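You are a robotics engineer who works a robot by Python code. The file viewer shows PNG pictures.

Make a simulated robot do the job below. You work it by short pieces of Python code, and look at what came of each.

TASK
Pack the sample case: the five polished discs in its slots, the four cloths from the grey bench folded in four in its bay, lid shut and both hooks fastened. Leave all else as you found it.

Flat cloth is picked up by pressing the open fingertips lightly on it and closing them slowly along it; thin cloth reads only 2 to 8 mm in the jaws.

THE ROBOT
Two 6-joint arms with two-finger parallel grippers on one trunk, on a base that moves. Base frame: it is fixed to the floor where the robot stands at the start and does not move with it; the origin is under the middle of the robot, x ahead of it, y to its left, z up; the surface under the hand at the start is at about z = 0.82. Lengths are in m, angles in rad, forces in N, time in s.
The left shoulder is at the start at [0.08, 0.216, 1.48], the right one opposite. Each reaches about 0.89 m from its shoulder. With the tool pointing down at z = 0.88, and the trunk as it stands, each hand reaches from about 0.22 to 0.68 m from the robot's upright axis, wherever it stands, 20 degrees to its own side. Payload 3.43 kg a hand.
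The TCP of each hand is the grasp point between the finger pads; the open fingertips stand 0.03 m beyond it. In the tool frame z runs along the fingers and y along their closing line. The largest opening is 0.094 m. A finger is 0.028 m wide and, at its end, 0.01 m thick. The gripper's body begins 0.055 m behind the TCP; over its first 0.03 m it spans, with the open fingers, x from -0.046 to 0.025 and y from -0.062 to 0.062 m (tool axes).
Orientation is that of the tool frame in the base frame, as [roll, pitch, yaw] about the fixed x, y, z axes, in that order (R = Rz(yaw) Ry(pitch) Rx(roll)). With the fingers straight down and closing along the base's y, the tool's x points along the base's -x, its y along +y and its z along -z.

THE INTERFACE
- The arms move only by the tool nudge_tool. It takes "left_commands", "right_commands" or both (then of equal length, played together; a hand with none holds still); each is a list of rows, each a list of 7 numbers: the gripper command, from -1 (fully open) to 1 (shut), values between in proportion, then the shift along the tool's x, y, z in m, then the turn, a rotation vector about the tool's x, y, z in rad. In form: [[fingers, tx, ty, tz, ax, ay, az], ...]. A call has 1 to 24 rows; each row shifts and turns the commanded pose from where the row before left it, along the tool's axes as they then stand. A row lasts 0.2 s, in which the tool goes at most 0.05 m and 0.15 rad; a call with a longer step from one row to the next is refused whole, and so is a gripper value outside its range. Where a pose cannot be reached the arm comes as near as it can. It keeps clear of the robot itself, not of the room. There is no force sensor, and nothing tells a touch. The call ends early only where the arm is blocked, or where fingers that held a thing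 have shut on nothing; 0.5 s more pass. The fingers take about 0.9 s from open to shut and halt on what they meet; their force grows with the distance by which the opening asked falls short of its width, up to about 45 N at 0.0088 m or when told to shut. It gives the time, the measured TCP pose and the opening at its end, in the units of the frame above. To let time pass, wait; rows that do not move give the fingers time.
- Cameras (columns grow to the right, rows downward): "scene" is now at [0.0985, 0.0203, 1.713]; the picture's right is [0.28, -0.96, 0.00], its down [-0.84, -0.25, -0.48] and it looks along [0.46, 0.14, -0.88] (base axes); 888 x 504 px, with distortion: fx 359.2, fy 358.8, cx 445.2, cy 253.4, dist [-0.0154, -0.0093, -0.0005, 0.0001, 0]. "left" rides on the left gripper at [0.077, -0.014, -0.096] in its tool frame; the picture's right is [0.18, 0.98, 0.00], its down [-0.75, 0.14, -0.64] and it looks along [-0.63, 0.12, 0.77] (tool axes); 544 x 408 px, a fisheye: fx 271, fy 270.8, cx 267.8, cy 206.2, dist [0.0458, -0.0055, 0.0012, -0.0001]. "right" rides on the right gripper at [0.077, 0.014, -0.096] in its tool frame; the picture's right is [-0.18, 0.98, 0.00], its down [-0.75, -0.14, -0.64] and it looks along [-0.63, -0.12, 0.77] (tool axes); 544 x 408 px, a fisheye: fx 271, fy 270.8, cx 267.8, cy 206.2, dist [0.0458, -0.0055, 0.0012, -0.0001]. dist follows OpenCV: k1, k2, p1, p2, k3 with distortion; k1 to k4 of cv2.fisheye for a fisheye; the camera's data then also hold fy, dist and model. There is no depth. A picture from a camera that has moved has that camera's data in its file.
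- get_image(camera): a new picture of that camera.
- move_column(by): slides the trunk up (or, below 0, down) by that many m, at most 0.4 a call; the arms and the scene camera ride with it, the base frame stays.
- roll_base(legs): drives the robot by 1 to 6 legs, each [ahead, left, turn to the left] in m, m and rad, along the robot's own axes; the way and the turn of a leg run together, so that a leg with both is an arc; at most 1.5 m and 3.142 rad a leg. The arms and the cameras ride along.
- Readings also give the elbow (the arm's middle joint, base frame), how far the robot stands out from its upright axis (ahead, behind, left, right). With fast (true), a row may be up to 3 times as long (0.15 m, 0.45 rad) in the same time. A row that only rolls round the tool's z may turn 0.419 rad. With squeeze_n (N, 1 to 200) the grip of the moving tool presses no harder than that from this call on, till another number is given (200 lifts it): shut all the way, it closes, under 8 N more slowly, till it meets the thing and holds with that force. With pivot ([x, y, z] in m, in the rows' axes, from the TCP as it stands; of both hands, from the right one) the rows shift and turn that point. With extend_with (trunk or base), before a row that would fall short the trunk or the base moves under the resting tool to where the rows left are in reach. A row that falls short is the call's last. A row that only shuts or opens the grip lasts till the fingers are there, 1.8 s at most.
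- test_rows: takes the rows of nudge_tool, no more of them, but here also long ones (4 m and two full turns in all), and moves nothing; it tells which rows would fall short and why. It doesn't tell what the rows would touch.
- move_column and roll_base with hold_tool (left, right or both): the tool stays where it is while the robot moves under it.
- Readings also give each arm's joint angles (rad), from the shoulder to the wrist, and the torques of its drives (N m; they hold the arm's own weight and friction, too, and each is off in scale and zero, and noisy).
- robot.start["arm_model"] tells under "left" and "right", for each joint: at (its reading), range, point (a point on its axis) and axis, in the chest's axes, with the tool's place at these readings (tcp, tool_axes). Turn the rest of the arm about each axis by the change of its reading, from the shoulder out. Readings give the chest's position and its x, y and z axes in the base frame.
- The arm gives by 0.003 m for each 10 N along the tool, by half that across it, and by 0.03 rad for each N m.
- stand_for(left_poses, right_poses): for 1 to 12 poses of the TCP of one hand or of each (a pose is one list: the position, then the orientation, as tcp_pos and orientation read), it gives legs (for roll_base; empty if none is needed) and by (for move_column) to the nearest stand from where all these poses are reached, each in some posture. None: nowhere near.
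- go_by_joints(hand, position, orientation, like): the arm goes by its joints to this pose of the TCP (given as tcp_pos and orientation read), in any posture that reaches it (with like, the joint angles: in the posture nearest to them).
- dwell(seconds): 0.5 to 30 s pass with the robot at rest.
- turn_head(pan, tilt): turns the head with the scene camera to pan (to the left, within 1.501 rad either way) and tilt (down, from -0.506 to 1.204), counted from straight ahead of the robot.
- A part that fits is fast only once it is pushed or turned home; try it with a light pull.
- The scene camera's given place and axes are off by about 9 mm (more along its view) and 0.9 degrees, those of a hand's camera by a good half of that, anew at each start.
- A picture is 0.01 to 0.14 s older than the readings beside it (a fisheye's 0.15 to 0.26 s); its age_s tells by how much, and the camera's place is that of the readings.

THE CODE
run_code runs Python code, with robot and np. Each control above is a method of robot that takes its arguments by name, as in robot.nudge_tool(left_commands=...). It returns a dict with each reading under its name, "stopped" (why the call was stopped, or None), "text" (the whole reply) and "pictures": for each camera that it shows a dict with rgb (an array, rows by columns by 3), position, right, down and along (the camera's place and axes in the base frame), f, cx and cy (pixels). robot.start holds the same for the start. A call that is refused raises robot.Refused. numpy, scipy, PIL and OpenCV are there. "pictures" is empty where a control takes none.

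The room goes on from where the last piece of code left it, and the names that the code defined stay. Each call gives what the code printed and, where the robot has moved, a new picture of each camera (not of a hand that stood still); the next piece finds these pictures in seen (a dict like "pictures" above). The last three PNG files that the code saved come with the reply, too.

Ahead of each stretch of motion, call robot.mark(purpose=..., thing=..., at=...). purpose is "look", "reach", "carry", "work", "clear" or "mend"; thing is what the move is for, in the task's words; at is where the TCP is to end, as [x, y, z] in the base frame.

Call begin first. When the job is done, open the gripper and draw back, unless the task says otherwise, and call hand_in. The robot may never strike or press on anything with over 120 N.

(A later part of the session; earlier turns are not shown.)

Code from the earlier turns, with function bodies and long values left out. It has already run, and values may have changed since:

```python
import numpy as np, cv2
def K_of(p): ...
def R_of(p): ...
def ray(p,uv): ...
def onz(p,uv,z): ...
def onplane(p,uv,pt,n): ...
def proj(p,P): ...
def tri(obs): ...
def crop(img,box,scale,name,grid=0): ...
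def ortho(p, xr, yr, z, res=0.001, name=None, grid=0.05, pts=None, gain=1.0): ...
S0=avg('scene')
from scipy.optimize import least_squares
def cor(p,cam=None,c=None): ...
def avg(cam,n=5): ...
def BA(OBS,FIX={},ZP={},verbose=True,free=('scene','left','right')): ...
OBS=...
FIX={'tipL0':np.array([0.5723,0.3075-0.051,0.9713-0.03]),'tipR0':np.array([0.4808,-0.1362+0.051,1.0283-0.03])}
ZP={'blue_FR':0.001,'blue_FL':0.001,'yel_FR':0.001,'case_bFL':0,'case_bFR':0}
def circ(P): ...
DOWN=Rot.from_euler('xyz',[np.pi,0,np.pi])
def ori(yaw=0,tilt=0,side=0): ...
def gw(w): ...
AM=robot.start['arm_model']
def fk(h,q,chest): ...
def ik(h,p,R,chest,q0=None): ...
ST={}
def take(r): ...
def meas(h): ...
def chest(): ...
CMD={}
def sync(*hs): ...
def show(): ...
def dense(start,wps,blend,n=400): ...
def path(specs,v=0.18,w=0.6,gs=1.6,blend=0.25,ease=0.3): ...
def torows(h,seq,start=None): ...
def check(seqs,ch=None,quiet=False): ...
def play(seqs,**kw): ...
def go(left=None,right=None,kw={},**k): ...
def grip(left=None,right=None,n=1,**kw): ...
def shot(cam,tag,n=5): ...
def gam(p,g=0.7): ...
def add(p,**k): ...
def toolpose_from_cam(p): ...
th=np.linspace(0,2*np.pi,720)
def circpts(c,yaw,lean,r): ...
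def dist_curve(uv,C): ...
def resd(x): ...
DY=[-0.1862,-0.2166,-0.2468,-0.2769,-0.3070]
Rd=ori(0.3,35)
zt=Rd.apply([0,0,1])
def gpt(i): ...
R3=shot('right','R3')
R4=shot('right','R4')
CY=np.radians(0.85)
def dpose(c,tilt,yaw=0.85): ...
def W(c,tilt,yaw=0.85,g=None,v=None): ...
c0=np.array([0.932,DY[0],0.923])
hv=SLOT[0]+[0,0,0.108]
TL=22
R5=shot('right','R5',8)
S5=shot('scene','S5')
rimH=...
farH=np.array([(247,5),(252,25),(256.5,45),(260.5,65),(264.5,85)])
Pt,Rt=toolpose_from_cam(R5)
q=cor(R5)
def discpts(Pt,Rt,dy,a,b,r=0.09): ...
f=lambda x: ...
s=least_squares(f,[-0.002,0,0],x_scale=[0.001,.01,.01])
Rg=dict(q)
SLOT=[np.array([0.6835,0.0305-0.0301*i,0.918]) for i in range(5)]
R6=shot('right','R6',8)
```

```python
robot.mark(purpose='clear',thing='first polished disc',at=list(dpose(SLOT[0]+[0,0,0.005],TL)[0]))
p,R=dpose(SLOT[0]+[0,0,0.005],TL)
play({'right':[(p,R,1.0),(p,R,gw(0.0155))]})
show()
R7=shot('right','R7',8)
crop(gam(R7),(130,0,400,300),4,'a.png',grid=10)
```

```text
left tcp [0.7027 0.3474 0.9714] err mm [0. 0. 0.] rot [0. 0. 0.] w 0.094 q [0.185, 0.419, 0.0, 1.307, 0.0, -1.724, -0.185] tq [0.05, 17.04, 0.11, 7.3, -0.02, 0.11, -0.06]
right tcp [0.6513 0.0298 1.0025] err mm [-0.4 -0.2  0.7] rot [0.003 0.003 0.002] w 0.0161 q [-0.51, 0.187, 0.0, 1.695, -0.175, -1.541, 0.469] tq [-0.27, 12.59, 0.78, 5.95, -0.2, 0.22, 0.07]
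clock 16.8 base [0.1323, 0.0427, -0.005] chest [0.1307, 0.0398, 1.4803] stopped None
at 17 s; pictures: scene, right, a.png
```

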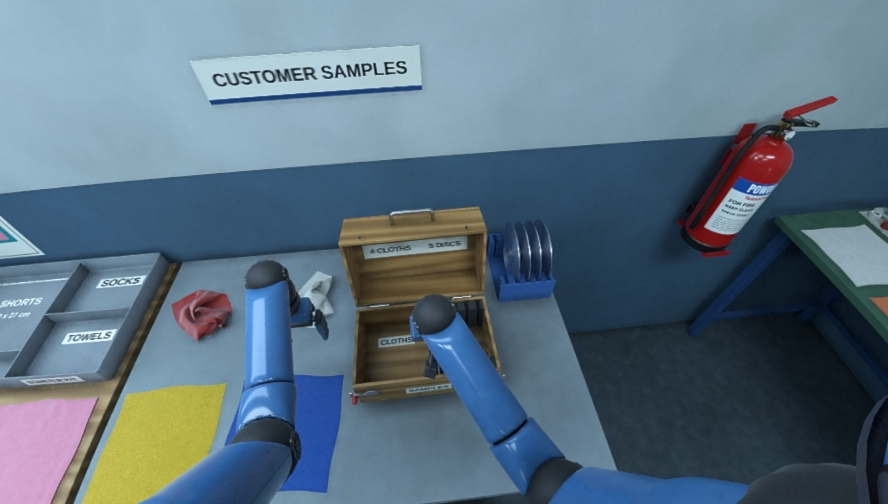

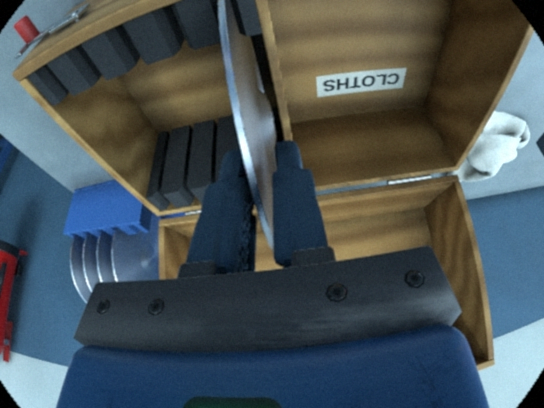

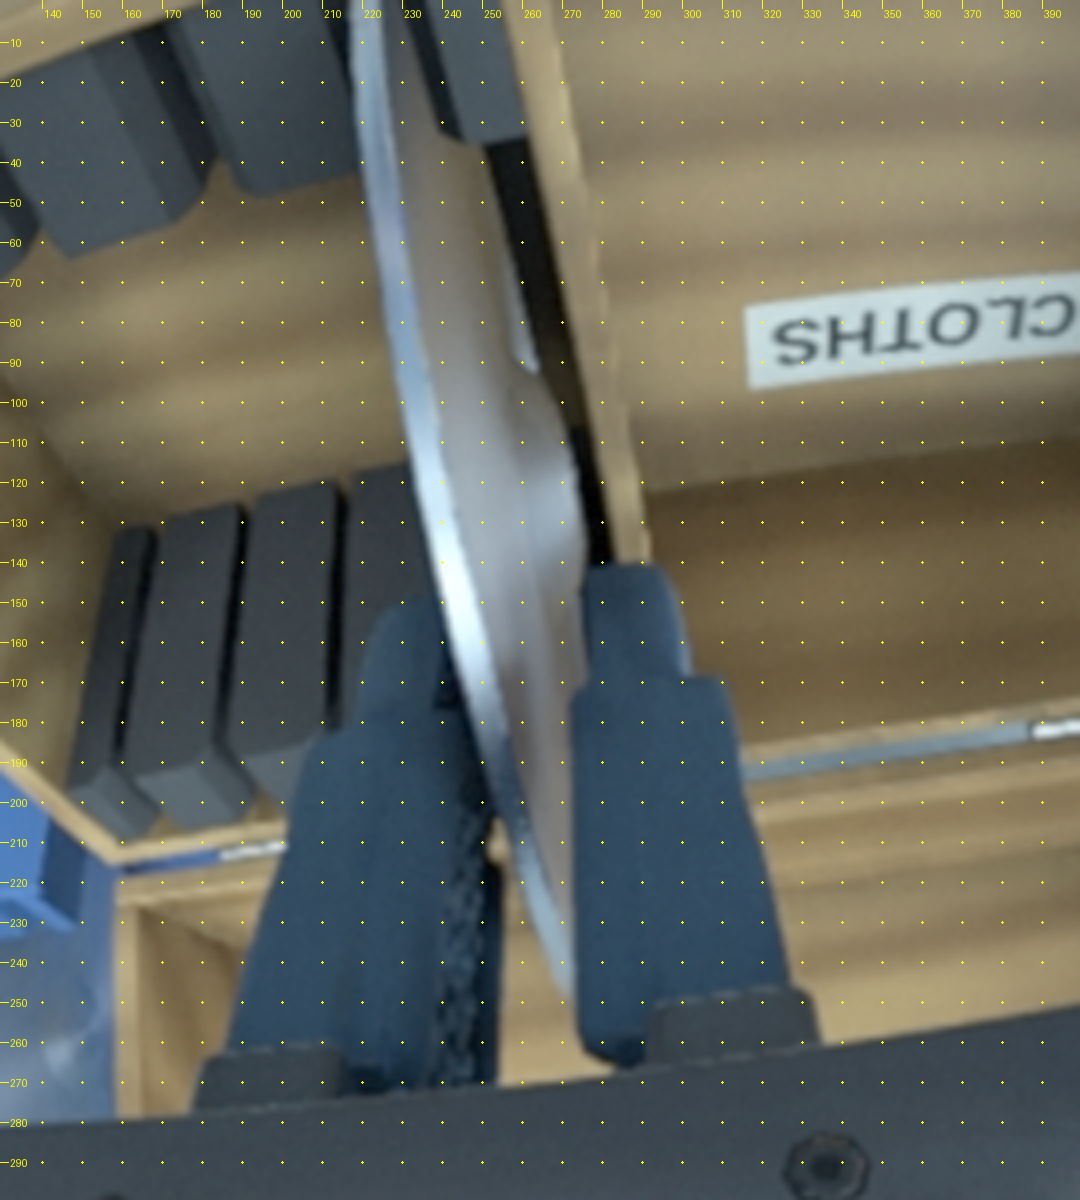

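```python
SLOT=[np.array([0.6835,0.0305-0.0301*i,0.9235]) for i in range(5)]
def to_disc(i):
    p,R=CMD['right']; z=R.apply([0,0,1]); g=gpt(i)
    robot.mark(purpose='reach',thing='polished disc %d'%(i+1),at=list(g))
    a=p-z*0.055
    go(right=[(p-z*0.03,R,None,0.1),(a,R,None,0.16),([0.66,a[1]-0.06,1.075],ori(0.6,26)),([0.765,DY[i]+0.01,1.08],ori(0.3,33)),(g-zt*0.075,Rd),(g-zt*0.045,Rd,None,0.1)])
to_disc(1)
show()
R8=shot('right','R8',8);S8=shot('scene','S8',8)
crop(gam(R8),(130,0,400,300),4,'a.png',grid=10)
crop(gam(S8),(380,260,520,400),8,'b.png',grid=10)
```

```text
left tcp [0.7028 0.3473 0.9712] err mm [ 0.1 -0.1 -0.2] rot [0. 0. 0.] w 0.094 q [0.185, 0.419, 0.0, 1.307, 0.0, -1.724, -0.185] tq [0.15, 17.57, 0.13, 7.23, 0.01, 0.07, -0.06]
right tcp [ 0.8574 -0.2181  1.0305] err mm [-0.  -1.1  1. ] rot [-0.003  0.005  0.003] w 0.0161 q [0.08, 0.52, 0.0, 1.215, 0.052, -1.129, -0.096] tq [-0.8, 18.19, 0.63, 6.23, -0.02, 0.65, 0.18]
clock 20.2 base [0.1323, 0.0426, -0.005] chest [0.131, 0.0398, 1.4803] stopped None
at 20 s; pictures: scene, right, a.png, b.png
```

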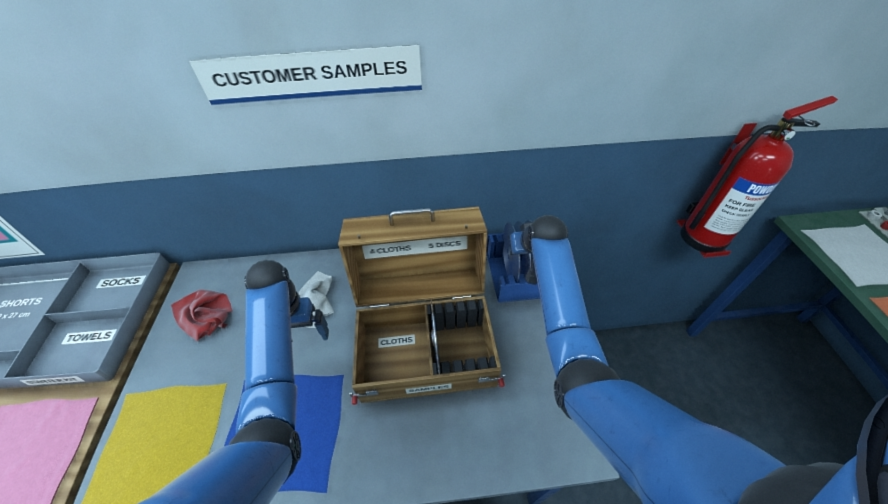

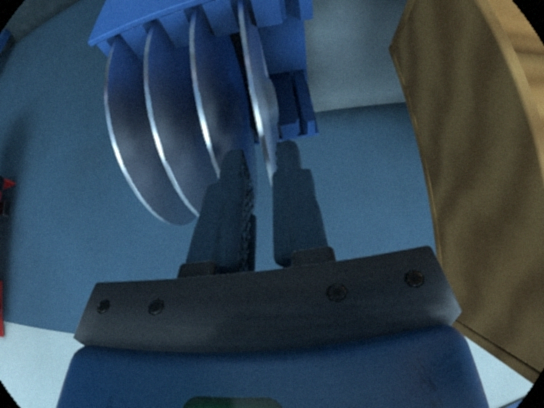

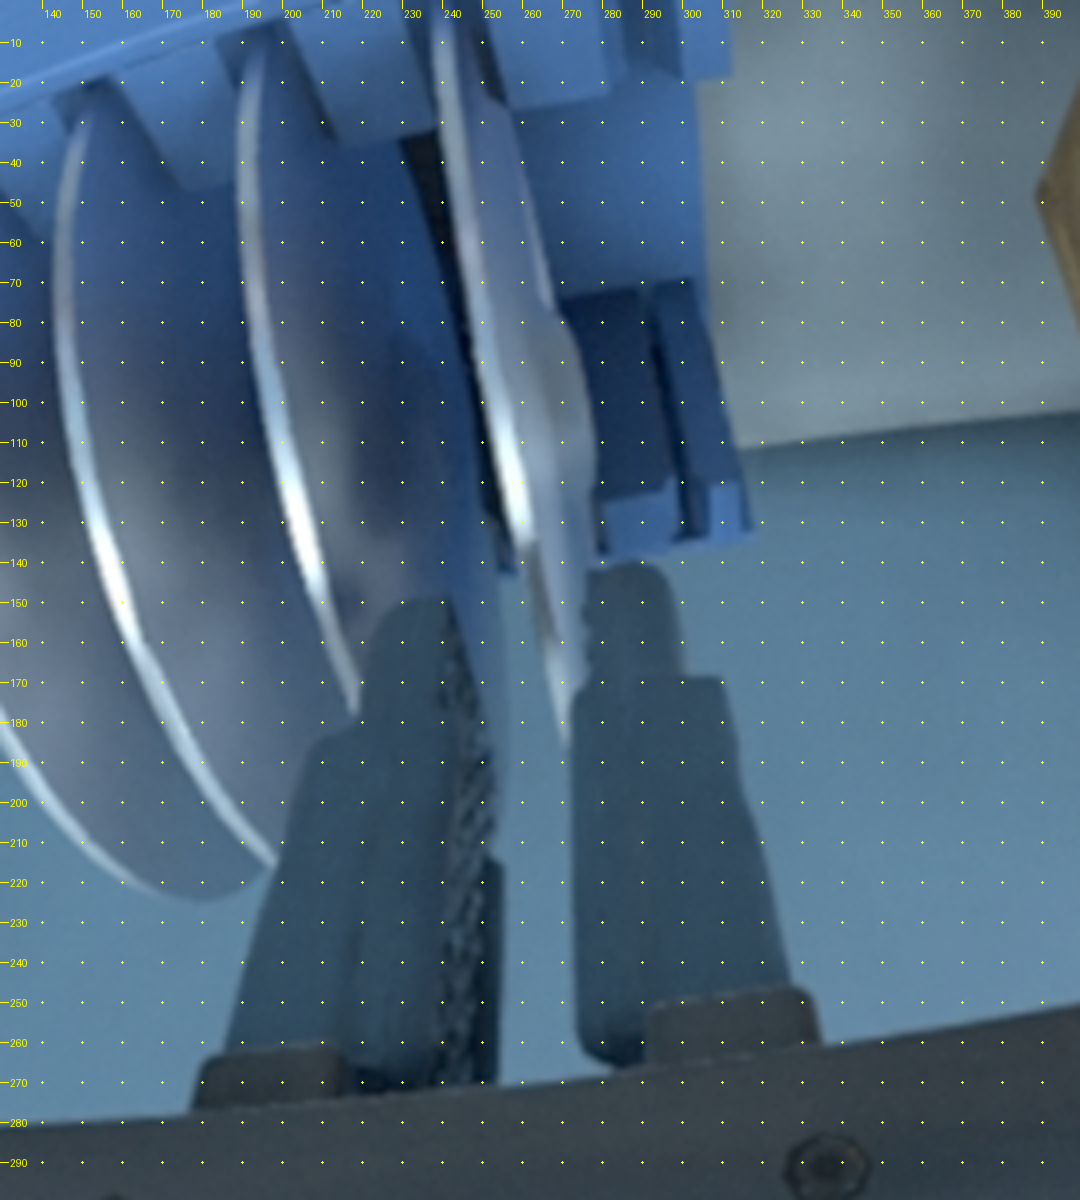

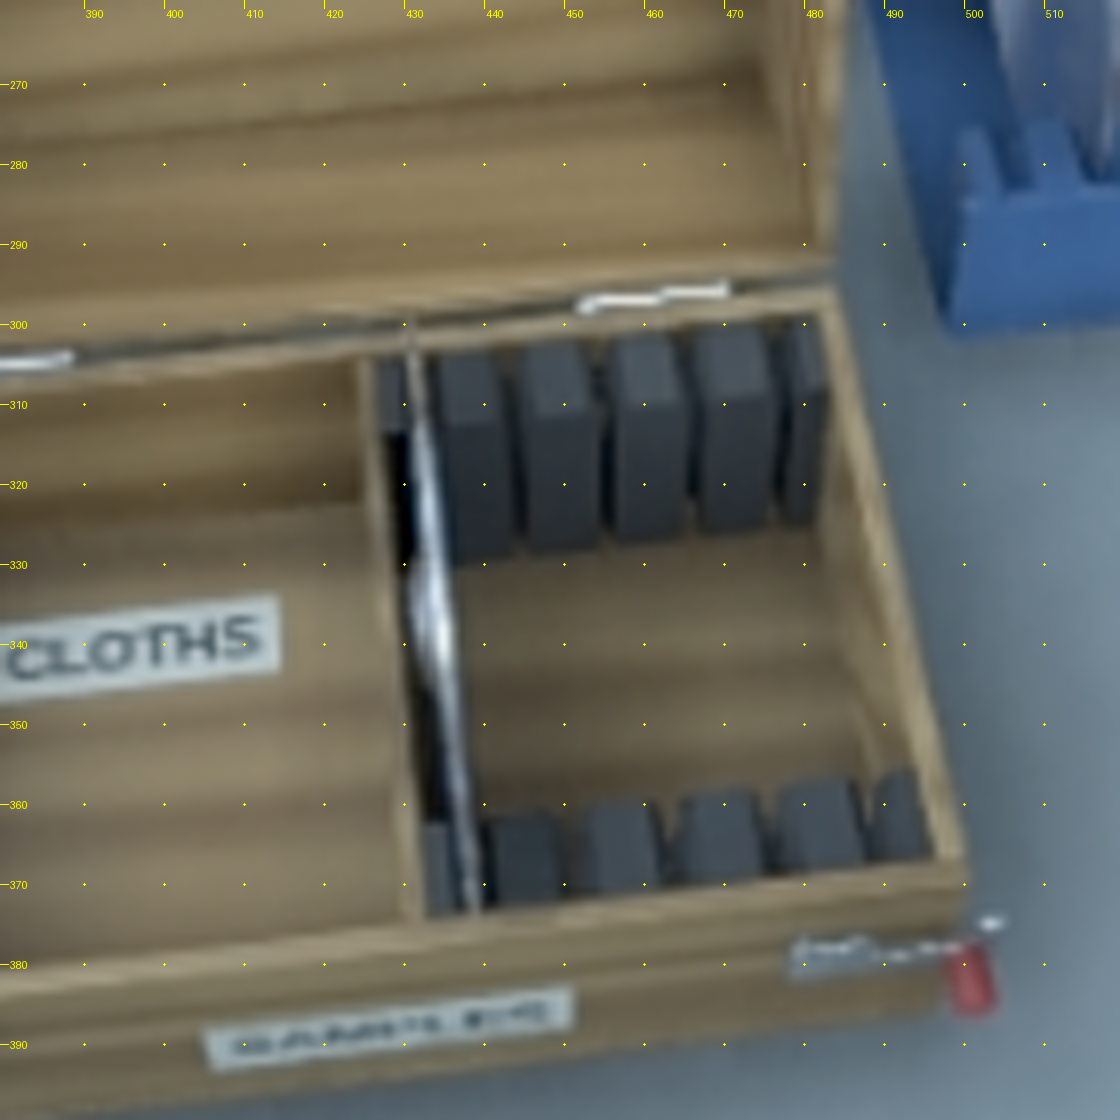

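```python
def rim_y(p,uv,cx=0.932,cz=0.923,r=0.09):
    q=cor(p); d=ray(q,uv); o=q['position']; out=[]
    for k in d:
        a=k[0]**2+k[2]**2;b=2*(k[0]*(o[0]-cx)+k[2]*(o[2]-cz));c=(o[0]-cx)**2+(o[2]-cz)**2-r*r
        D=b*b-4*a*c
        if D>0: out.append(o+k*(-b-np.sqrt(D))/(2*a))
    return np.array(out)
print(rim_y(R8,[(242.5,35),(246,60),(251,85),(256,110),(261,135),(266,160)]))
print(rim_y(R8,[(191.5,40),(192.5,70),(197,100),(204.5,130),(213,160)]))
print(rim_y(R8,[(146.5,50),(145.5,80),(149.5,110),(156.5,140),(168,170)]))
print(rim_y(R3,[(226.5,30),(230.5,65),(236,100),(241.5,135),(250,170)]))
print('top of disc in case',onplane(cor(S8),[(431,299)],[0,0.03,0],[0,1,0]), proj(cor(S8),circpts(SLOT[0],CY,0,0.09))[:,1].min())
```

```text
[[ 0.8429 -0.2174  0.9358]
 [ 0.8471 -0.2173  0.9528]
 [ 0.8531 -0.2168  0.9662]
 [ 0.8606 -0.2165  0.9778]
 [ 0.8699 -0.2164  0.9882]
 [ 0.8821 -0.2165  0.9979]]
[[ 0.8422 -0.2477  0.9296]
 [ 0.8466 -0.2477  0.9513]
 [ 0.8539 -0.2474  0.9678]
 [ 0.8639 -0.2466  0.9818]
 [ 0.8773 -0.2466  0.9945]]
[[ 0.842  -0.2784  0.9255]
 [ 0.8458 -0.2777  0.9488]
 [ 0.8532 -0.277   0.9665]
 [ 0.8635 -0.2768  0.9813]
 [ 0.8779 -0.2762  0.9949]]
[[ 0.8421 -0.1883  0.9263]
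 [ 0.8449 -0.1879  0.9458]
 [ 0.85   -0.1876  0.9602]
 [ 0.8567 -0.1878  0.9722]
 [ 0.8654 -0.1872  0.9836]]
top of disc in case [[ 4.1743  0.03   -4.0614]] 298.2004736002137
at 20 s; pictures: none, as the robot has not moved
```

```python
DY=[-0.1862,-0.2157,-0.2457,-0.2757,-0.3057]
def grasp_disc(i):
    g=gpt(i); robot.mark(purpose='reach',thing='polished disc %d'%(i+1),at=list(g))
    s=path({'right':[(g-zt*0.03,Rd,None,0.08),(g,Rd,None,0.07)]}); s['right'].append((g,Rd,1.0))
    play(s); show()
def inhand(p):
    g=p['rgb'].astype(float).mean(2); g=cv2.GaussianBlur(g,(0,0),1.0)
    out=[]
    for v in(110,130,150,165):
        u0=int(234+(v-80)*0.19); row=g[v,u0-9:u0+9]; w=np.clip(row-(row.max()*0.8),0,None); out.append(round(float(u0-9+(w*np.arange(18)).sum()/w.sum()),1))
    return out
grasp_disc(1)
R9=shot('right','R9',5); print(inhand(R4),inhand(R9))
crop(gam(R9),(130,0,400,300),4,'a.png',grid=10)
```

```text
left tcp [0.7028 0.3474 0.9712] err mm [ 0.1  0.  -0.2] rot [0. 0. 0.] w 0.094 q [0.185, 0.419, 0.0, 1.307, 0.0, -1.724, -0.185] tq [0.17, 17.23, 0.18, 7.46, -0.01, 0.06, -0.07]
right tcp [ 0.8828 -0.2162  0.9934] err mm [-0.4 -0.2  0.8] rot [-0.005  0.005  0.002] w 0.007 q [0.073, 0.618, 0.0, 0.93, 0.054, -0.944, -0.099] tq [-0.03, 20.32, 1.3, 5.94, 0.06, 0.69, 0.07]
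clock 22.2 base [0.1323, 0.0426, -0.005] chest [0.1309, 0.0399, 1.4803] stopped None
[239.3, 243.0, 247.1, 250.3] [240.5, 243.9, 248.1, 251.0]
at 22 s; pictures: scene, right, a.png
```

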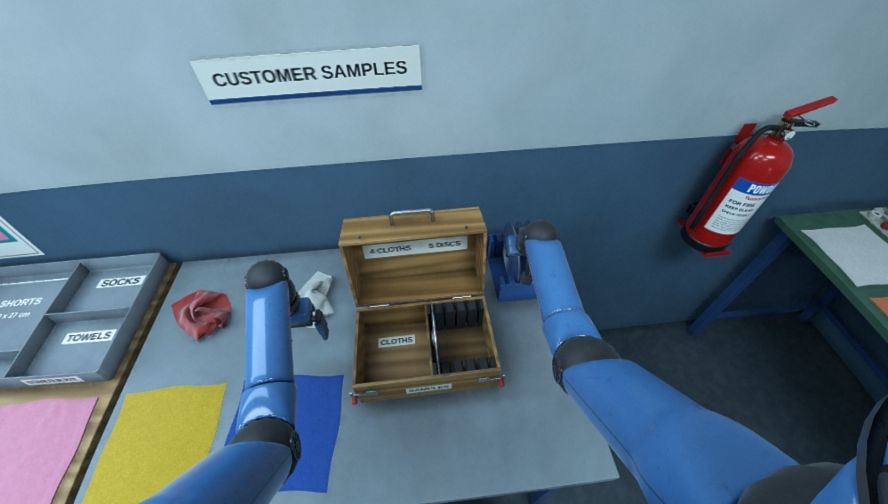

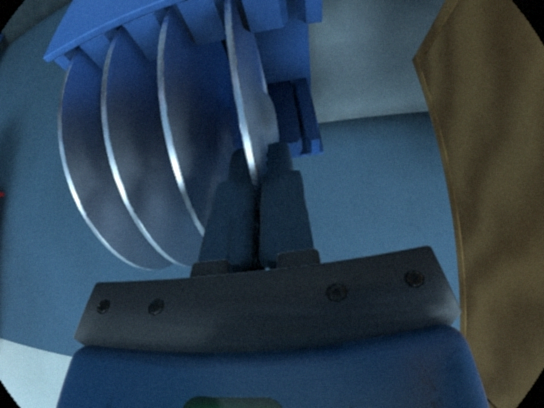

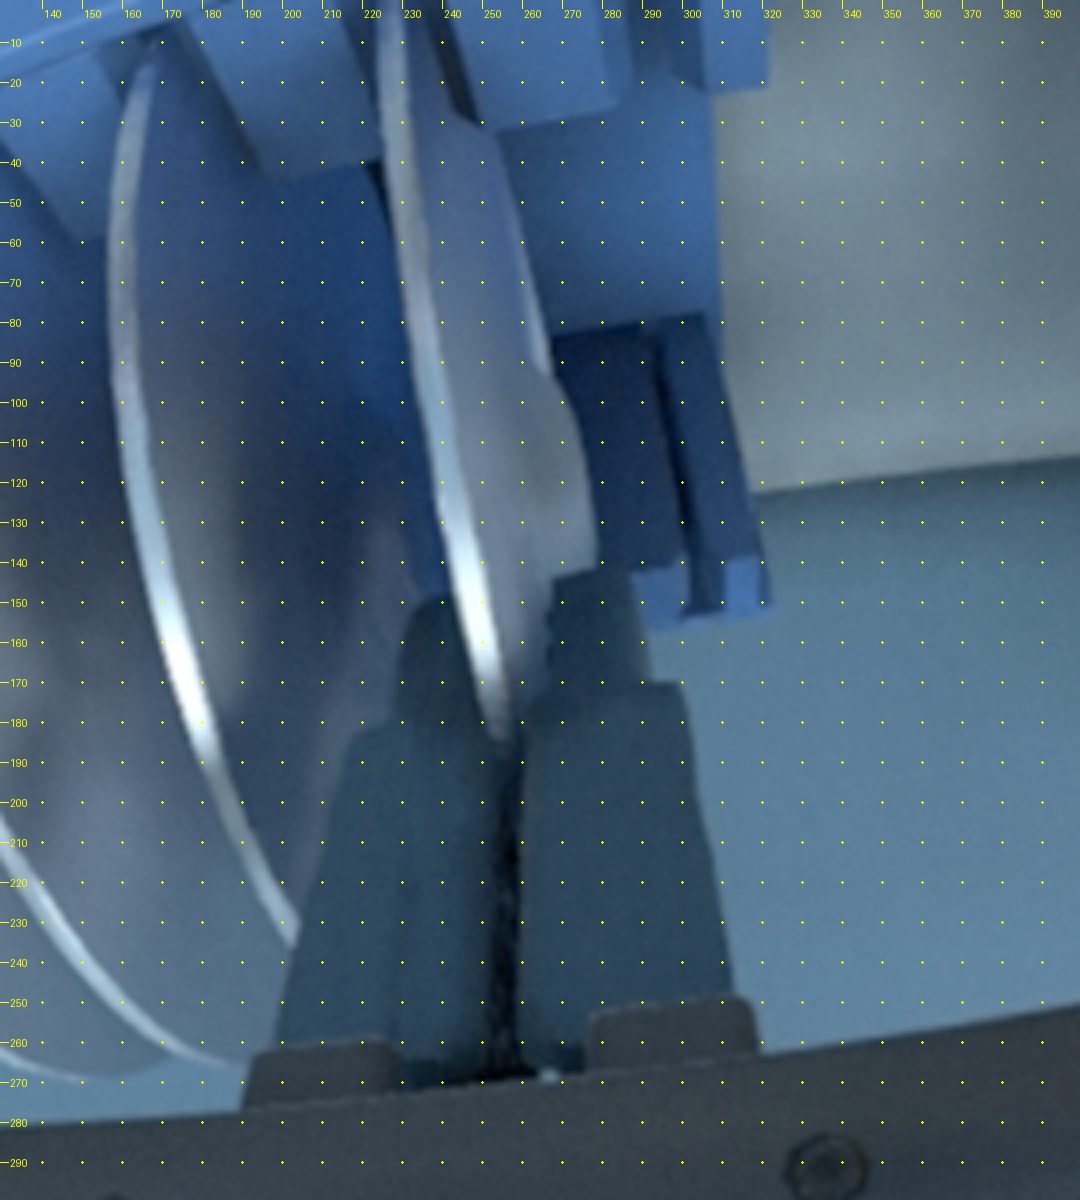

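```python
def carry_disc(i):
    c0=np.array([0.932,DY[i],0.923]); hv=SLOT[i]+[0,0,0.095]
    robot.mark(purpose='carry',thing='polished disc %d'%(i+1),at=list(dpose(SLOT[i],TL)[0]))
    s=path({'right':[W(c0+[0,0,0.025],35,0.3,v=0.09),W(c0+[0,0,0.095],35,0.3,v=0.16),W(c0+[-0.06,0,0.122],33,0.3,v=0.22),W([0.71,DY[i]+0.015,1.045],26,v=0.24),W([0.683,SLOT[i][1]-0.10,1.042],24,v=0.24),W(hv+[0,-0.015,0.015],TL,v=0.2),W(hv,TL,v=0.08)]})
    assert check(s,quiet=True); play(s)
    s=path({'right':[W(SLOT[i]+[0,0,0.06],TL,v=0.06),W(SLOT[i]+[0,0,0.015],TL,v=0.08),W(SLOT[i],TL,v=0.04)]})
    play(s); show()
    e=meas('right')[0]-CMD['right'][0]
    return np.linalg.norm(e)
print(carry_disc(1))
R10=shot('right','R10',5); print(inhand(R6),inhand(R10))
```

```text
left tcp [0.7025 0.3473 0.9715] err mm [-0.2 -0.1  0.1] rot [0. 0. 0.] w 0.094 q [0.185, 0.419, 0.0, 1.307, 0.0, -1.724, -0.185] tq [0.19, 17.05, 0.27, 7.36, 0.0, 0.12, -0.06]
right tcp [ 0.6505 -0.001   1.0044] err mm [-1.2 -0.9  2.1] rot [-0.005 -0.003  0.001] w 0.007 q [-0.449, 0.147, 0.0, 1.751, -0.164, -1.545, 0.408] tq [-1.47, 10.87, 0.78, 4.92, 0.2, 0.32, 0.22]
clock 28.1 base [0.1323, 0.0426, -0.005] chest [0.1303, 0.0397, 1.4804] stopped None
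0.0025643911901713093
[239.3, 243.3, 247.6, 250.8] [240.0, 244.0, 248.3, 251.3]
at 28 s; pictures: scene, right
```

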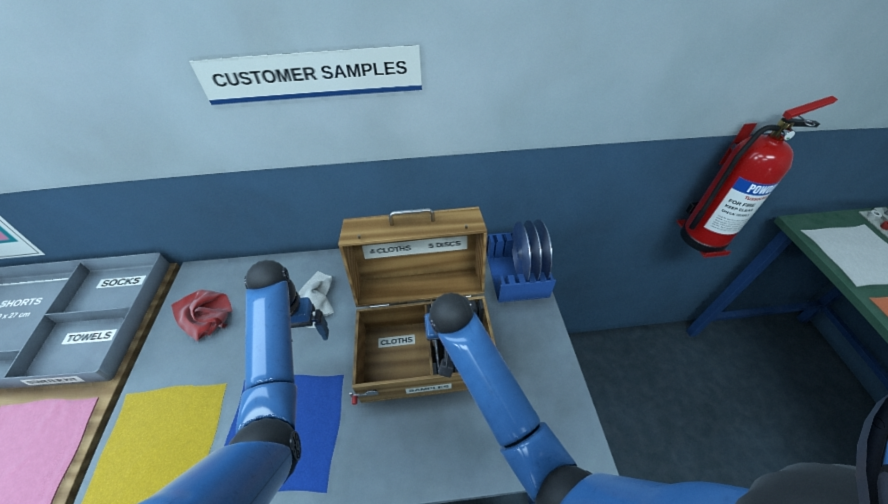

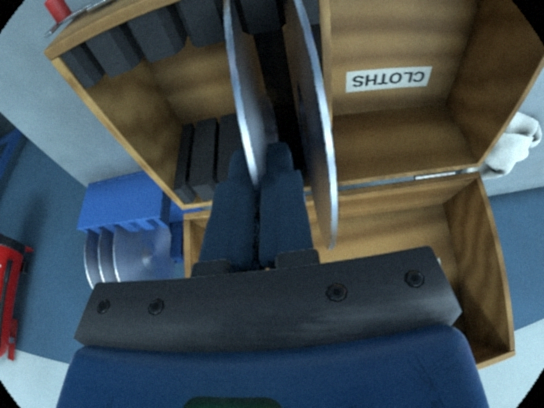

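```python
SLOT=[np.array([0.6835,0.0305-0.0301*i,0.9245]) for i in range(5)]
def release_disc(i):
    p,R=CMD['right']; robot.mark(purpose='clear',thing='polished disc %d'%(i+1),at=list(p))
    play({'right':[(p,R,gw(0.0152))]})
def fetch_disc(i):
    p,R=CMD['right']; z=R.apply([0,0,1]); g=gpt(i)
    robot.mark(purpose='reach',thing='polished disc %d'%(i+1),at=list(g))
    a=p-z*0.055
    s=path({'right':[(p-z*0.03,R,None,0.1),(a,R,None,0.16),([0.66,a[1]-0.06,1.075],ori(0.6,26),None,0.22),([0.765,DY[i]+0.012,1.08],ori(0.3,33),None,0.23),(g-zt*0.08,Rd),(g-zt*0.045,Rd,None,0.1),(g,Rd,None,0.07)]})
    s['right'].append((g,Rd,1.0)); assert check(s,quiet=True); print(len(s['right'])); play(s); show()
    p=shot('right','tmp',3); ih=inhand(p); print(ih)
    assert 0.006<ST['right_width']<0.008 and np.abs(np.array(ih)-[239.8,243.5,247.6,250.7]).max()<2.5
release_disc(1); fetch_disc(2); print(carry_disc(2))
```

```text
18
left tcp [0.7029 0.3474 0.9712] err mm [ 0.2  0.  -0.2] rot [0. 0. 0.] w 0.094 q [0.185, 0.419, 0.0, 1.307, 0.0, -1.724, -0.185] tq [0.24, 17.04, 0.3, 7.45, 0.0, 0.08, -0.07]
right tcp [ 0.8833 -0.2464  0.9931] err mm [ 0.1 -0.4  0.5] rot [-0.001 -0.002  0.   ] w 0.007 q [0.127, 0.628, 0.0, 0.908, 0.093, -0.93, -0.164] tq [-0.22, 19.61, 0.69, 6.33, 0.12, 0.68, 0.09]
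clock 33.0 base [0.1323, 0.0426, -0.005] chest [0.131, 0.0398, 1.4803] stopped None
[240.4, 243.9, 248.1, 250.8]
left tcp [0.7025 0.3472 0.9715] err mm [-0.2 -0.2  0.1] rot [0. 0. 0.] w 0.094 q [0.185, 0.419, 0.0, 1.307, 0.0, -1.724, -0.185] tq [0.18, 17.07, 0.3, 7.23, 0.0, 0.12, -0.06]
right tcp [ 0.6509 -0.0309  1.0044] err mm [-0.8 -0.7  1.1] rot [-0.005  0.002  0.003] w 0.007 q [-0.379, 0.119, 0.0, 1.787, -0.138, -1.55, 0.339] tq [0.13, 11.47, 0.66, 5.93, 0.09, 0.65, 0.25]
clock 38.8 base [0.1323, 0.0426, -0.005] chest [0.1304, 0.0396, 1.4803] stopped None
0.0015155023573048749
at 39 s; pictures: scene, right
```

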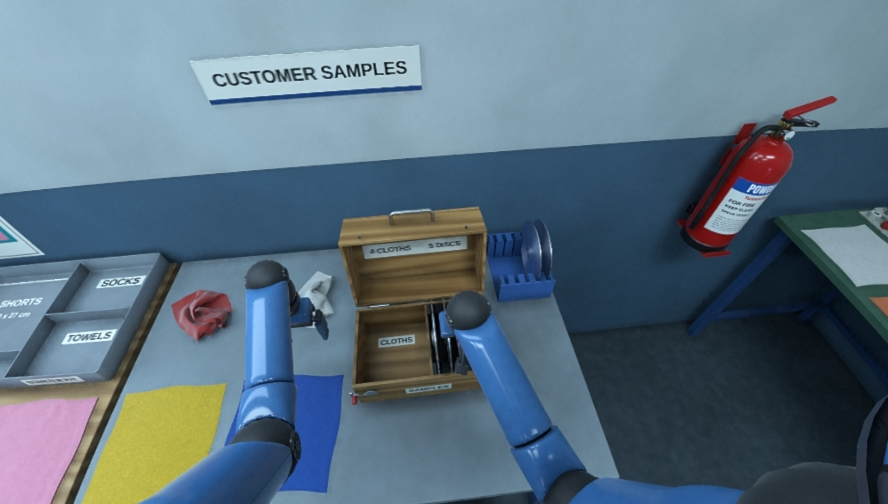

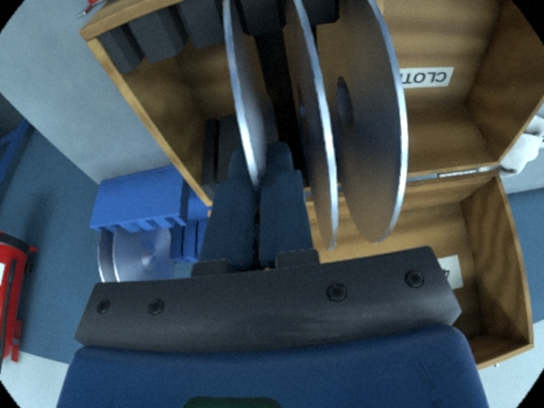

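```python
release_disc(2); fetch_disc(3); print(carry_disc(3))
```

```text
18
left tcp [0.7029 0.3474 0.9712] err mm [ 0.2  0.  -0.2] rot [0. 0. 0.] w 0.094 q [0.185, 0.419, 0.0, 1.307, 0.0, -1.724, -0.185] tq [0.24, 17.07, 0.09, 7.45, 0.01, 0.09, -0.05]
right tcp [ 0.8825 -0.2761  0.993 ] err mm [-0.7 -0.1  0.4] rot [-0.003 -0.     0.001] w 0.007 q [0.18, 0.646, 0.0, 0.878, 0.131, -0.925, -0.232] tq [-0.34, 20.83, 0.39, 6.01, 0.15, 0.58, 0.14]
clock 44.2 base [0.1323, 0.0426, -0.005] chest [0.131, 0.0398, 1.4803] stopped None
[240.8, 244.3, 248.5, 251.2]
left tcp [0.7025 0.3471 0.9715] err mm [-0.2 -0.3  0.1] rot [0. 0. 0.] w 0.094 q [0.185, 0.419, 0.0, 1.307, 0.0, -1.724, -0.185] tq [0.11, 16.94, 0.21, 7.55, 0.0, 0.08, -0.05]
right tcp [ 0.6508 -0.0608  1.0044] err mm [-0.9 -0.5  1.1] rot [-0.006 -0.     0.002] w 0.007 q [-0.307, 0.091, 0.0, 1.822, -0.113, -1.545, 0.272] tq [-0.38, 10.6, 0.99, 6.23, 0.34, 0.64, 0.24]
clock 50.2 base [0.1323, 0.0426, -0.005] chest [0.1304, 0.0395, 1.4803] stopped None
0.0014859612293044884
at 50 s; pictures: scene, right
```

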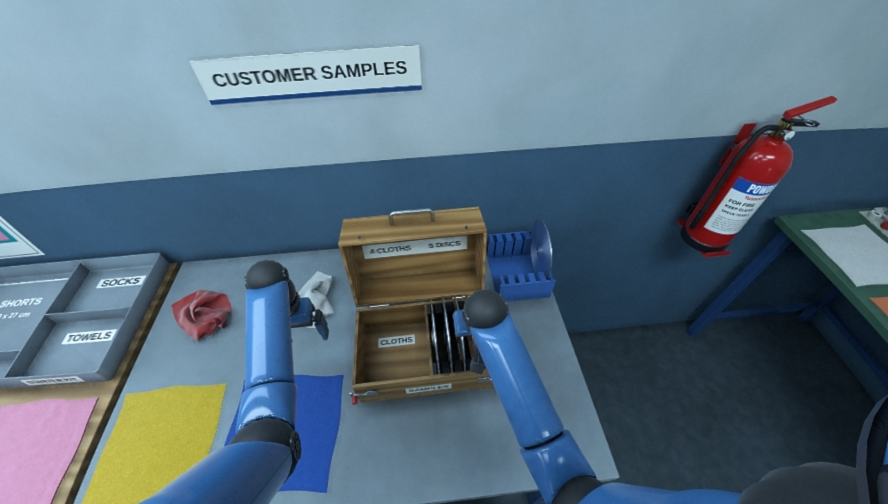

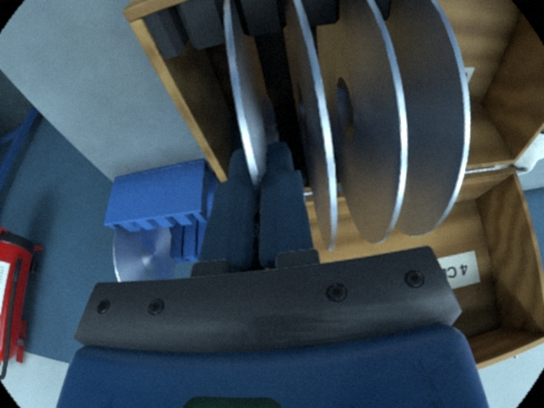

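```python
release_disc(3); fetch_disc(4); print(carry_disc(4))
```

```text
18
left tcp [0.7027 0.3474 0.9713] err mm [ 0.   0.  -0.1] rot [0. 0. 0.] w 0.094 q [0.185, 0.419, 0.0, 1.307, 0.0, -1.724, -0.185] tq [0.13, 17.0, 0.27, 7.52, 0.02, 0.07, -0.06]
right tcp [ 0.8822 -0.3066  0.9932] err mm [-1.  -0.6  0.6] rot [-0.003 -0.    -0.001] w 0.007 q [0.232, 0.674, 0.0, 0.827, 0.169, -0.911, -0.302] tq [-0.02, 20.61, 1.06, 5.86, 0.18, 0.56, 0.1]
clock 55.4 base [0.1323, 0.0426, -0.005] chest [0.1307, 0.0399, 1.4803] stopped None
[241.6, 244.9, 248.6, 251.5]
left tcp [0.7025 0.3474 0.9714] err mm [-0.2  0.   0. ] rot [0. 0. 0.] w 0.094 q [0.185, 0.419, 0.0, 1.307, 0.0, -1.724, -0.185] tq [0.24, 17.12, 0.27, 7.34, 0.01, 0.09, -0.07]
right tcp [ 0.6502 -0.0912  1.0046] err mm [-1.5 -0.8  1.3] rot [-0.005 -0.003  0.003] w 0.007 q [-0.229, 0.065, 0.0, 1.852, -0.084, -1.538, 0.195] tq [-0.76, 9.8, 0.68, 5.88, 0.05, 0.43, 0.17]
clock 61.3 base [0.1323, 0.0426, -0.005] chest [0.1304, 0.0398, 1.4803] stopped None
0.0021177216073186072
at 61 s; pictures: scene, right
```

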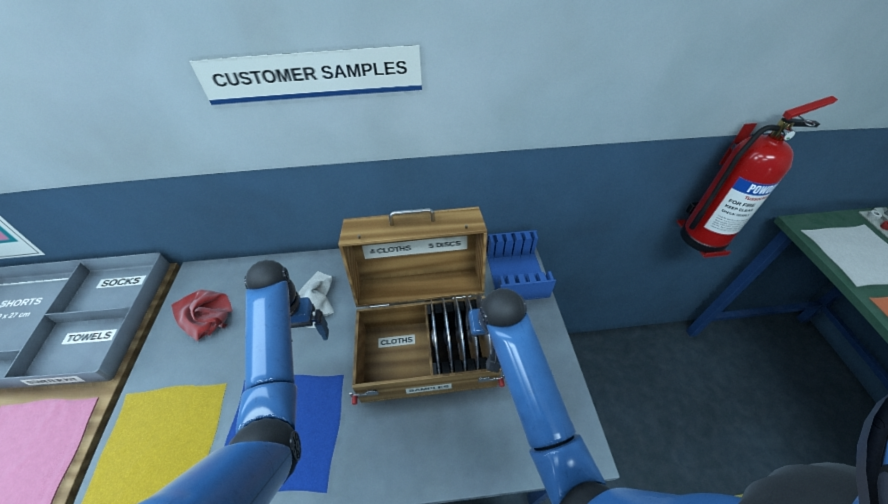

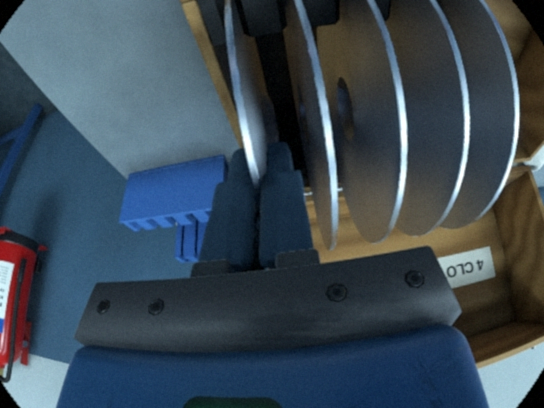

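```python
S=cor(S0)
BLUE=onz(S,[(298.7,267.8),(384.3,295),(419.7,217.7),(342,195.8)],0.821); print('blue NL NR FR FL\n',BLUE)
YEL=onz(S,[(209.7,246.3),(289.3,266.7),(328.7,193.7),(255,178.5)],0.821); print('yellow\n',YEL)
for C in(BLUE,YEL): print([round(float(np.linalg.norm(C[i]-C[(i+1)%4])),4) for i in range(4)])
def marg(h,p,R,ch):
    m=AM[h]; q0=np.array(m['at']); 
    yaw=np.arctan2(*(R*DOWN.inv()).apply([1,0,0])[1::-1]); q0=q0.copy(); q0[6]+=yaw*(1 if h=='left' else -1)
    q,e,pts=ik(h,np.array(p),R,ch,q0)
    return 'X' if e>0.001 else '%.2f/%.2f'%(q[3],2.007+q[5])
tests=[('left',(0.43,0.53,0.85),-90,0),('left',(0.53,0.53,0.96),-90,0),('left',(0.64,0.52,0.87),-90,0),('right',(0.43,0.305,0.85),-90,0),('right',(0.53,0.30,0.96),-90,0),('right',(0.63,0.29,0.87),-90,0),
('left',(0.43,0.815,0.85),-90,0),('left',(0.53,0.82,0.96),-90,0),('left',(0.63,0.82,0.87),-90,0),('right',(0.43,0.59,0.85),-90,0),('right',(0.63,0.595,0.87),-90,0),('right',(0.585,0.62,0.85),0,0),('right',(0.68,0.135,0.87),0,0),('right',(0.74,0.135,0.98),0,0),('right',(0.68,0.135,1.09),0,0)]
for ch in([0.10,0.42,1.48],[0.10,0.52,1.48],[0.10,0.52,1.42],[0.10,0.56,1.42],[0.08,0.52,1.40]):
    print(ch,' '.join(marg(h,p,ori(y,t),ch) for h,p,y,t in tests))
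```

```text
blue NL NR FR FL
 [[0.3973 0.5497 0.821 ]
 [0.3872 0.2901 0.821 ]
 [0.6476 0.2768 0.821 ]
 [0.6605 0.5357 0.821 ]]
yellow
 [[0.3883 0.836  0.821 ]
 [0.3932 0.5769 0.821 ]
 [0.6569 0.5795 0.821 ]
 [0.6495 0.8394 0.821 ]]
[0.2597, 0.2607, 0.2592, 0.2635]
[0.2592, 0.2637, 0.2599, 0.2612]
[0.1, 0.42, 1.48] 1.70/0.52 1.80/0.18 1.06/0.57 1.71/0.52 1.80/0.18 1.15/0.55 1.61/0.51 1.70/0.19 0.99/0.60 1.05/0.62 X X 0.88/0.65 0.96/0.40 X
[0.1, 0.52, 1.48] 1.57/0.51 1.66/0.20 0.85/0.65 1.75/0.53 1.84/0.17 1.18/0.54 1.72/0.52 1.81/0.17 1.15/0.55 1.39/0.53 0.59/0.77 0.67/0.77 0.68/0.73 0.80/0.48 1.45/-0.00
[0.1, 0.52, 1.42] 1.77/0.32 1.81/0.02 1.13/0.43 1.96/0.34 X 1.40/0.34 1.93/0.34 X 1.37/0.35 1.60/0.34 0.96/0.50 1.02/0.51 1.01/0.47 1.01/0.28 X
[0.1, 0.56, 1.42] 1.70/0.33 1.73/0.04 1.02/0.47 1.95/0.34 X 1.39/0.34 1.95/0.34 X 1.40/0.34 1.70/0.33 1.09/0.44 1.15/0.46 0.92/0.51 0.92/0.32 X
[0.08, 0.52, 1.4] 1.79/0.26 X 1.10/0.40 1.97/0.27 X 1.38/0.30 1.95/0.27 X 1.35/0.31 1.62/0.28 0.93/0.47 1.00/0.48 0.97/0.45 0.93/0.28 X
at 61 s; pictures: none, as the robot has not moved
```

```python
print(onz(cor(S0),[(537,395.5),(546.5,398.5)],0))
release_disc(4)
p,R=CMD['right']; z=R.apply([0,0,1])
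sh=np.array([0.105-0.1323,0.52-0.0426,0])
pl=np.array([0.425,0.533,0.96]); pr=np.array([0.417,0.304,0.96])
robot.mark(purpose='reach',thing='blue cloth',at=list(pl))
L,RL=CMD['left']
g4=gw(0.04)
go(left=[(L+[-0.015,0,0.002],ori(-4)),(L+[-0.04,0,0.005],ori(-10),gw(0.09)),([0.55,0.30,0.98],ori(-40),gw(0.07)),([0.47,0.17,0.975],ori(-68),gw(0.05)),(pl-sh,ori(-90),g4)],
   right=[(p-z*0.03,R,None,0.1),(p-z*0.058,R,None,0.16),([0.55,-0.12,1.05],ori(-25,15),gw(0.025)),([0.48,-0.155,1.0],ori(-60,6),gw(0.035)),(pr-sh,ori(-90),g4)],w=0.68)
show()
r=take(robot.roll_base(legs=[[float(sh[0]),float(sh[1]),0.004]])); print(r['text'])
take(robot.turn_head(pan=0.0,tilt=1.05)); sync(); show()
S10=shot('scene','S10');L10=shot('left','L10');R10=shot('right','R10')
```

```text
[[ 0.3936 -0.2869  0.    ]
 [ 0.3927 -0.3295  0.    ]]
left tcp [0.4521 0.0554 0.9603] err mm [-0.2 -0.2  0.3] rot [ 0.004 -0.    -0.002] w 0.04 q [-0.695, -0.106, 0.0, 1.948, -0.003, -1.843, -0.88] tq [0.68, 7.43, 0.17, 7.64, 0.07, 0.04, -0.06]
right tcp [ 0.4429 -0.1737  0.9605] err mm [-1.4 -0.3  0.5] rot [-0.003 -0.004  0.002] w 0.04 q [-0.01, -0.339, 0.0, 2.149, -0.003, -1.806, 1.58] tq [0.5, 3.29, 0.31, 5.72, -0.1, -0.24, 0.05]
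clock 66.0 base [0.1323, 0.0426, -0.005] chest [0.1305, 0.0401, 1.4803] stopped None
clock: 69.5
left_tcp_pos: [0.4278, 0.5237, 0.9601]
left_orientation: [3.142, -0.004, 1.559]
left_width: 0.04
left_joint angles: [-0.693, -0.106, 0.0, 1.948, -0.002, -1.843, -0.88]
left_joint torques: [-0.03, 7.57, 0.24, 7.18, -0.09, -0.03, -0.03]
left_elbow: [0.187, 0.729, 1.116]
right_tcp_pos: [0.4163, 0.2945, 0.9603]
right_orientation: [3.138, 0.002, 1.562]
right_width: 0.04
right_joint angles: [-0.01, -0.339, 0.0, 2.149, -0.003, -1.808, 1.578]
right_joint torques: [0.04, 2.59, 0.78, 5.78, 0.13, -0.12, 0.06]
right_elbow: [0.098, 0.297, 1.126]
trunk travel left (down, up): [-0.812, 0.028]
robot x, y, heading: [0.108, 0.5118, -0.008]
stands out: [0.38, 0.38, 0.35, 0.35]
chest position: [0.1061, 0.5109, 1.4803]
chest axes: [[0.9999, -0.011, -0.0001], [0.011, 0.9999, 0.0016], [0.0001, -0.0016, 1.0]]
head pan, tilt: [-0.098, 0.848]
left tcp [0.4278 0.5254 0.9601] err mm [0. 0. 0.] rot [0. 0. 0.] w 0.04 q [-0.693, -0.106, 0.0, 1.948, -0.002, -1.843, -0.88] tq [0.1, 7.19, 0.13, 7.44, 0.0, 0.09, -0.06]
right tcp [0.4163 0.2962 0.9607] err mm [0. 0. 0.] rot [0. 0. 0.] w 0.04 q [-0.01, -0.339, 0.0, 2.149, -0.003, -1.808, 1.578] tq [-0.31, 2.39, 0.86, 5.76, -0.01, -0.19, 0.11]
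clock 70.6 base [0.108, 0.512, -0.008] chest [0.1062, 0.5133, 1.4803] stopped None
at 71 s; pictures: scene, right, left
```

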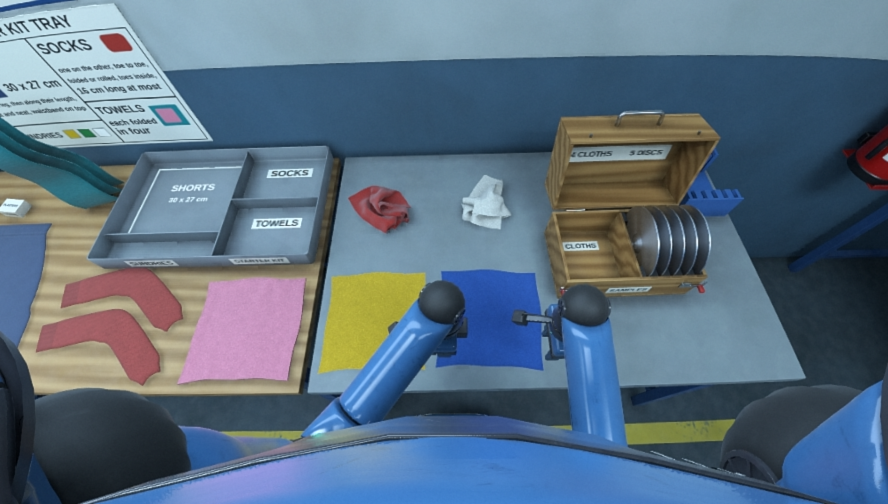

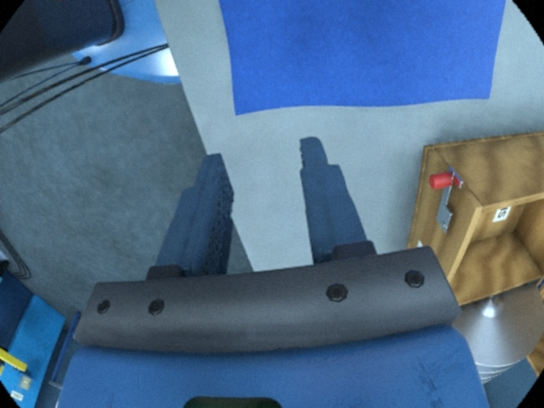

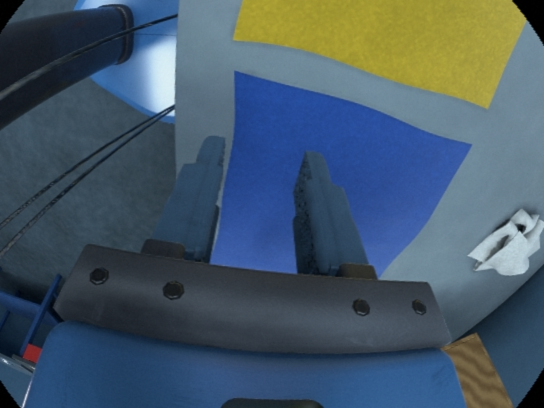

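```python
def corners_auto(p,mask,guess,rad=10):
    # refine a corner by fitting two lines to the mask's outline near the guess
    m=cv2.resize(mask.astype(np.float32),None,fx=4,fy=4,interpolation=cv2.INTER_CUBIC)>0.5
    cs,_=cv2.findContours(m.astype(np.uint8),cv2.RETR_LIST,cv2.CHAIN_APPROX_NONE)
    out=[]
    for g in guess:
        G=(np.array(g)+.5)*4-.5
        c=min(cs,key=lambda c:np.linalg.norm(c[:,0]-G,axis=1).min()+ (1e3 if len(c)<200 else 0))[:,0].astype(float)
        i=np.linalg.norm(c-G,axis=1).argmin(); n=len(c); k=rad*4
        js=np.arange(i-12,i+13); sc=[np.linalg.norm(c[j%n]-(c[(j-k)%n]+c[(j+k)%n])/2) for j in js]; i=js[int(np.argmax(sc))]
        ls=[]
        for sg in(-1,1):
            q=c[(i+sg*np.arange(6,k))%n]; mu=q.mean(0); d=np.linalg.svd(q-mu)[2][0]; ls.append((mu,d))
        t=np.linalg.solve(np.c_[ls[0][1],-ls[1][1]],ls[1][0]-ls[0][0]); X=ls[0][0]+t[0]*ls[0][1]
        out.append(tuple(np.round((X+.5)/4-.5,1)))
    return out
def softmask(p,col):
    a=p['rgb'].astype(np.float32); r,g,b=a[...,0],a[...,1],a[...,2]; s=r+g+b+1
    if col=='blue': f=(b-g)/s; return np.clip((f-0.04)/0.17,0,1)
    if col=='yellow': f=(g-b)/s; return np.clip((f+0.035)/0.28,0,1)
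    if col=='red': f=(r-g)/s; return np.clip((f+0.06)/0.24,0,1)
c=corners_auto(L10,softmask(L10,'blue'),[(234,70),(472,144)]); print(c); add(L10,blue_NL=c[0],blue_FL=c[1])
c=corners_auto(L10,softmask(L10,'yellow'),[(233,40),(489,108)]); print(c); add(L10,yel_NR=c[0],yel_FR=c[1])
c=corners_auto(R10,softmask(R10,'blue'),[(235,115),(490,98)]); print(c); add(R10,blue_NR=c[0],blue_FR=c[1])
c=corners_auto(S10,softmask(S10,'blue'),[(436,367),(544,370),(535,273),(441,270)],6); print(c); add(S10,blue_NL=c[0],blue_NR=c[1],blue_FR=c[2],blue_FL=c[3])
c=corners_auto(S10,softmask(S10,'yellow'),[(319,374),(425,272),(332,275)],6); print(c); add(S10,yel_NL=c[0],yel_FR=c[1],yel_FL=c[2])
add(S0,blue_NL=(298.7,267.8),blue_NR=(384.3,295),yel_NL=(209.7,246.3),yel_NR=(289.3,266.7),yel_FL=(255,178.5))
for n in('blue_NL','blue_NR','yel_NL','yel_NR','yel_FL'):ZP[n]=0.001
print('before',onz(cor(L10),[OBS['blue_NL'][0][1],OBS['blue_FL'][-2][1]],.821),onz(cor(R10),[OBS['blue_NR'][0][1],OBS['blue_FR'][-2][1]],.821))
PT,ZT=BA(OBS,FIX,ZP,verbose=True)
ortho(cor(S10),(0.3,1.1),(-0.15,0.95),0.821,0.0008,'a.png')
```

```text
[(np.float64(233.7), np.float64(69.8)), (np.float64(472.1), np.float64(144.1))]
[(np.float64(232.4), np.float64(39.6)), (np.float64(487.1), np.float64(108.2))]
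[(np.float64(235.0), np.float64(115.4)), (np.float64(488.4), np.float64(98.8))]
[(np.float64(435.0), np.float64(367.1)), (np.float64(543.1), np.float64(370.5)), (np.float64(534.6), np.float64(272.4)), (np.float64(440.3), np.float64(270.6))]
[(np.float64(317.6), np.float64(372.9)), (np.float64(424.5), np.float64(272.4)), (np.float64(331.4), np.float64(276.7))]
before [[0.3983 0.5499 0.821 ]
 [0.6613 0.5345 0.821 ]] [[0.3869 0.29   0.821 ]
 [0.6485 0.2762 0.821 ]]
scene [-0.0019 -0.0135  0.012   0.0001  0.0039  0.0016] sd [0.003  0.0022 0.001  0.0022 0.003  0.001 ]
left [-0.002  -0.0049  0.0052  0.0043 -0.0001  0.0039] sd [0.0026 0.0024 0.0015 0.0005 0.0004 0.0005]
right [-0.0036 -0.0014  0.0044  0.0019 -0.0006  0.0026] sd [0.0022 0.0021 0.0013 0.0004 0.0004 0.0005]
table 0.8194 0.0008 rms 0.3764403233889413
blue_FR [0.6489 0.2758 0.8205] sd [0.5 0.5 0.9]
blue_FL [0.6601 0.535  0.8206] sd [0.6 0.6 0.9]
yel_FR [0.6563 0.5788 0.8203] sd [0.6 0.6 0.9]
case_bFL [0.5723 0.2269 0.8192] sd [0.6 0.6 0.9]
case_tFL [0.5731 0.2264 0.9197] sd [0.9 0.8 1.7]
sam_bl [0.5727 0.1106 0.8485] sd [0.5 0.6 0.8]
sam_tl [0.5733 0.1098 0.8779] sd [0.5 0.6 0.7]
sam_br [0.575  0.001  0.8477] sd [0.8 0.7 1.9]
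clo_bl [0.7128 0.1858 0.827 ] sd [1.3 1.2 2.1]
clo_tl [0.7421 0.1875 0.8258] sd [1.5 1.2 2.1]
clo_br [0.715  0.0855 0.8272] sd [0.8 0.7 1.2]
clo_tr [0.7427 0.0863 0.8279] sd [0.9 0.7 1.3]
case_tBL [0.7788 0.2291 0.924 ] sd [1.8 1.6 2. ]
case_bFR [ 0.5783 -0.1155  0.8194] sd [1.1 0.9 1.1]
sam_tr [ 0.5761 -0.0001  0.875 ] sd [0.8 0.9 2.8]
case_tFR [ 0.5781 -0.116   0.9207] sd [0.7 0.4 1.4]
case_tBR [ 0.7853 -0.1123  0.9233] sd [2.1 0.8 2.1]
div_F [0.583  0.0433 0.9202] sd [0.7 0.8 1.3]
rack_bFL [ 0.8283 -0.1677  0.8194] sd [1.5 1.  1.1]
hingeR [ 0.7897 -0.0506  0.9217] sd [2.  0.6 2. ]
rack_tFR [ 0.8298 -0.3261  0.9039] sd [2.4 2.5 3.4]
rack_bFR [ 0.828  -0.3259  0.8194] sd [2.3 2.1 1.1]
pinL [0.8393 0.1846 1.1317] sd [12.3  3.1 10.8]
pinR [ 0.8404 -0.0652  1.1343] sd [11.8  2.  10.3]
lid_tL [0.8501 0.2397 1.1073] sd [12.7  4.1 11.5]
lid_oL [0.9353 0.2351 1.106 ] sd [15.9  4.5 12.8]
lid_oR [ 0.9337 -0.1109  1.1122] sd [15.1  3.  12. ]
lid_tR [ 0.819  -0.1098  1.1407] sd [11.2  2.7  9.9]
lab_bl [0.9035 0.2031 0.9805] sd [14.9  3.8 15.1]
lab_br [ 0.9105 -0.0821  0.9804] sd [14.8  2.5 14.8]
blue_NL [0.3978 0.5498 0.8203] sd [0.5 0.6 1. ]
yel_NR [0.3937 0.5753 0.8205] sd [0.5 0.6 1. ]
blue_NR [0.3866 0.2897 0.8203] sd [0.6 0.6 1. ]
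yel_NL [0.3879 0.8349 0.8204] sd [1.3 1.5 1.1]
yel_FL [0.648  0.8381 0.8204] sd [1.7 1.6 1.1]
at 71 s; pictures: a.png
```

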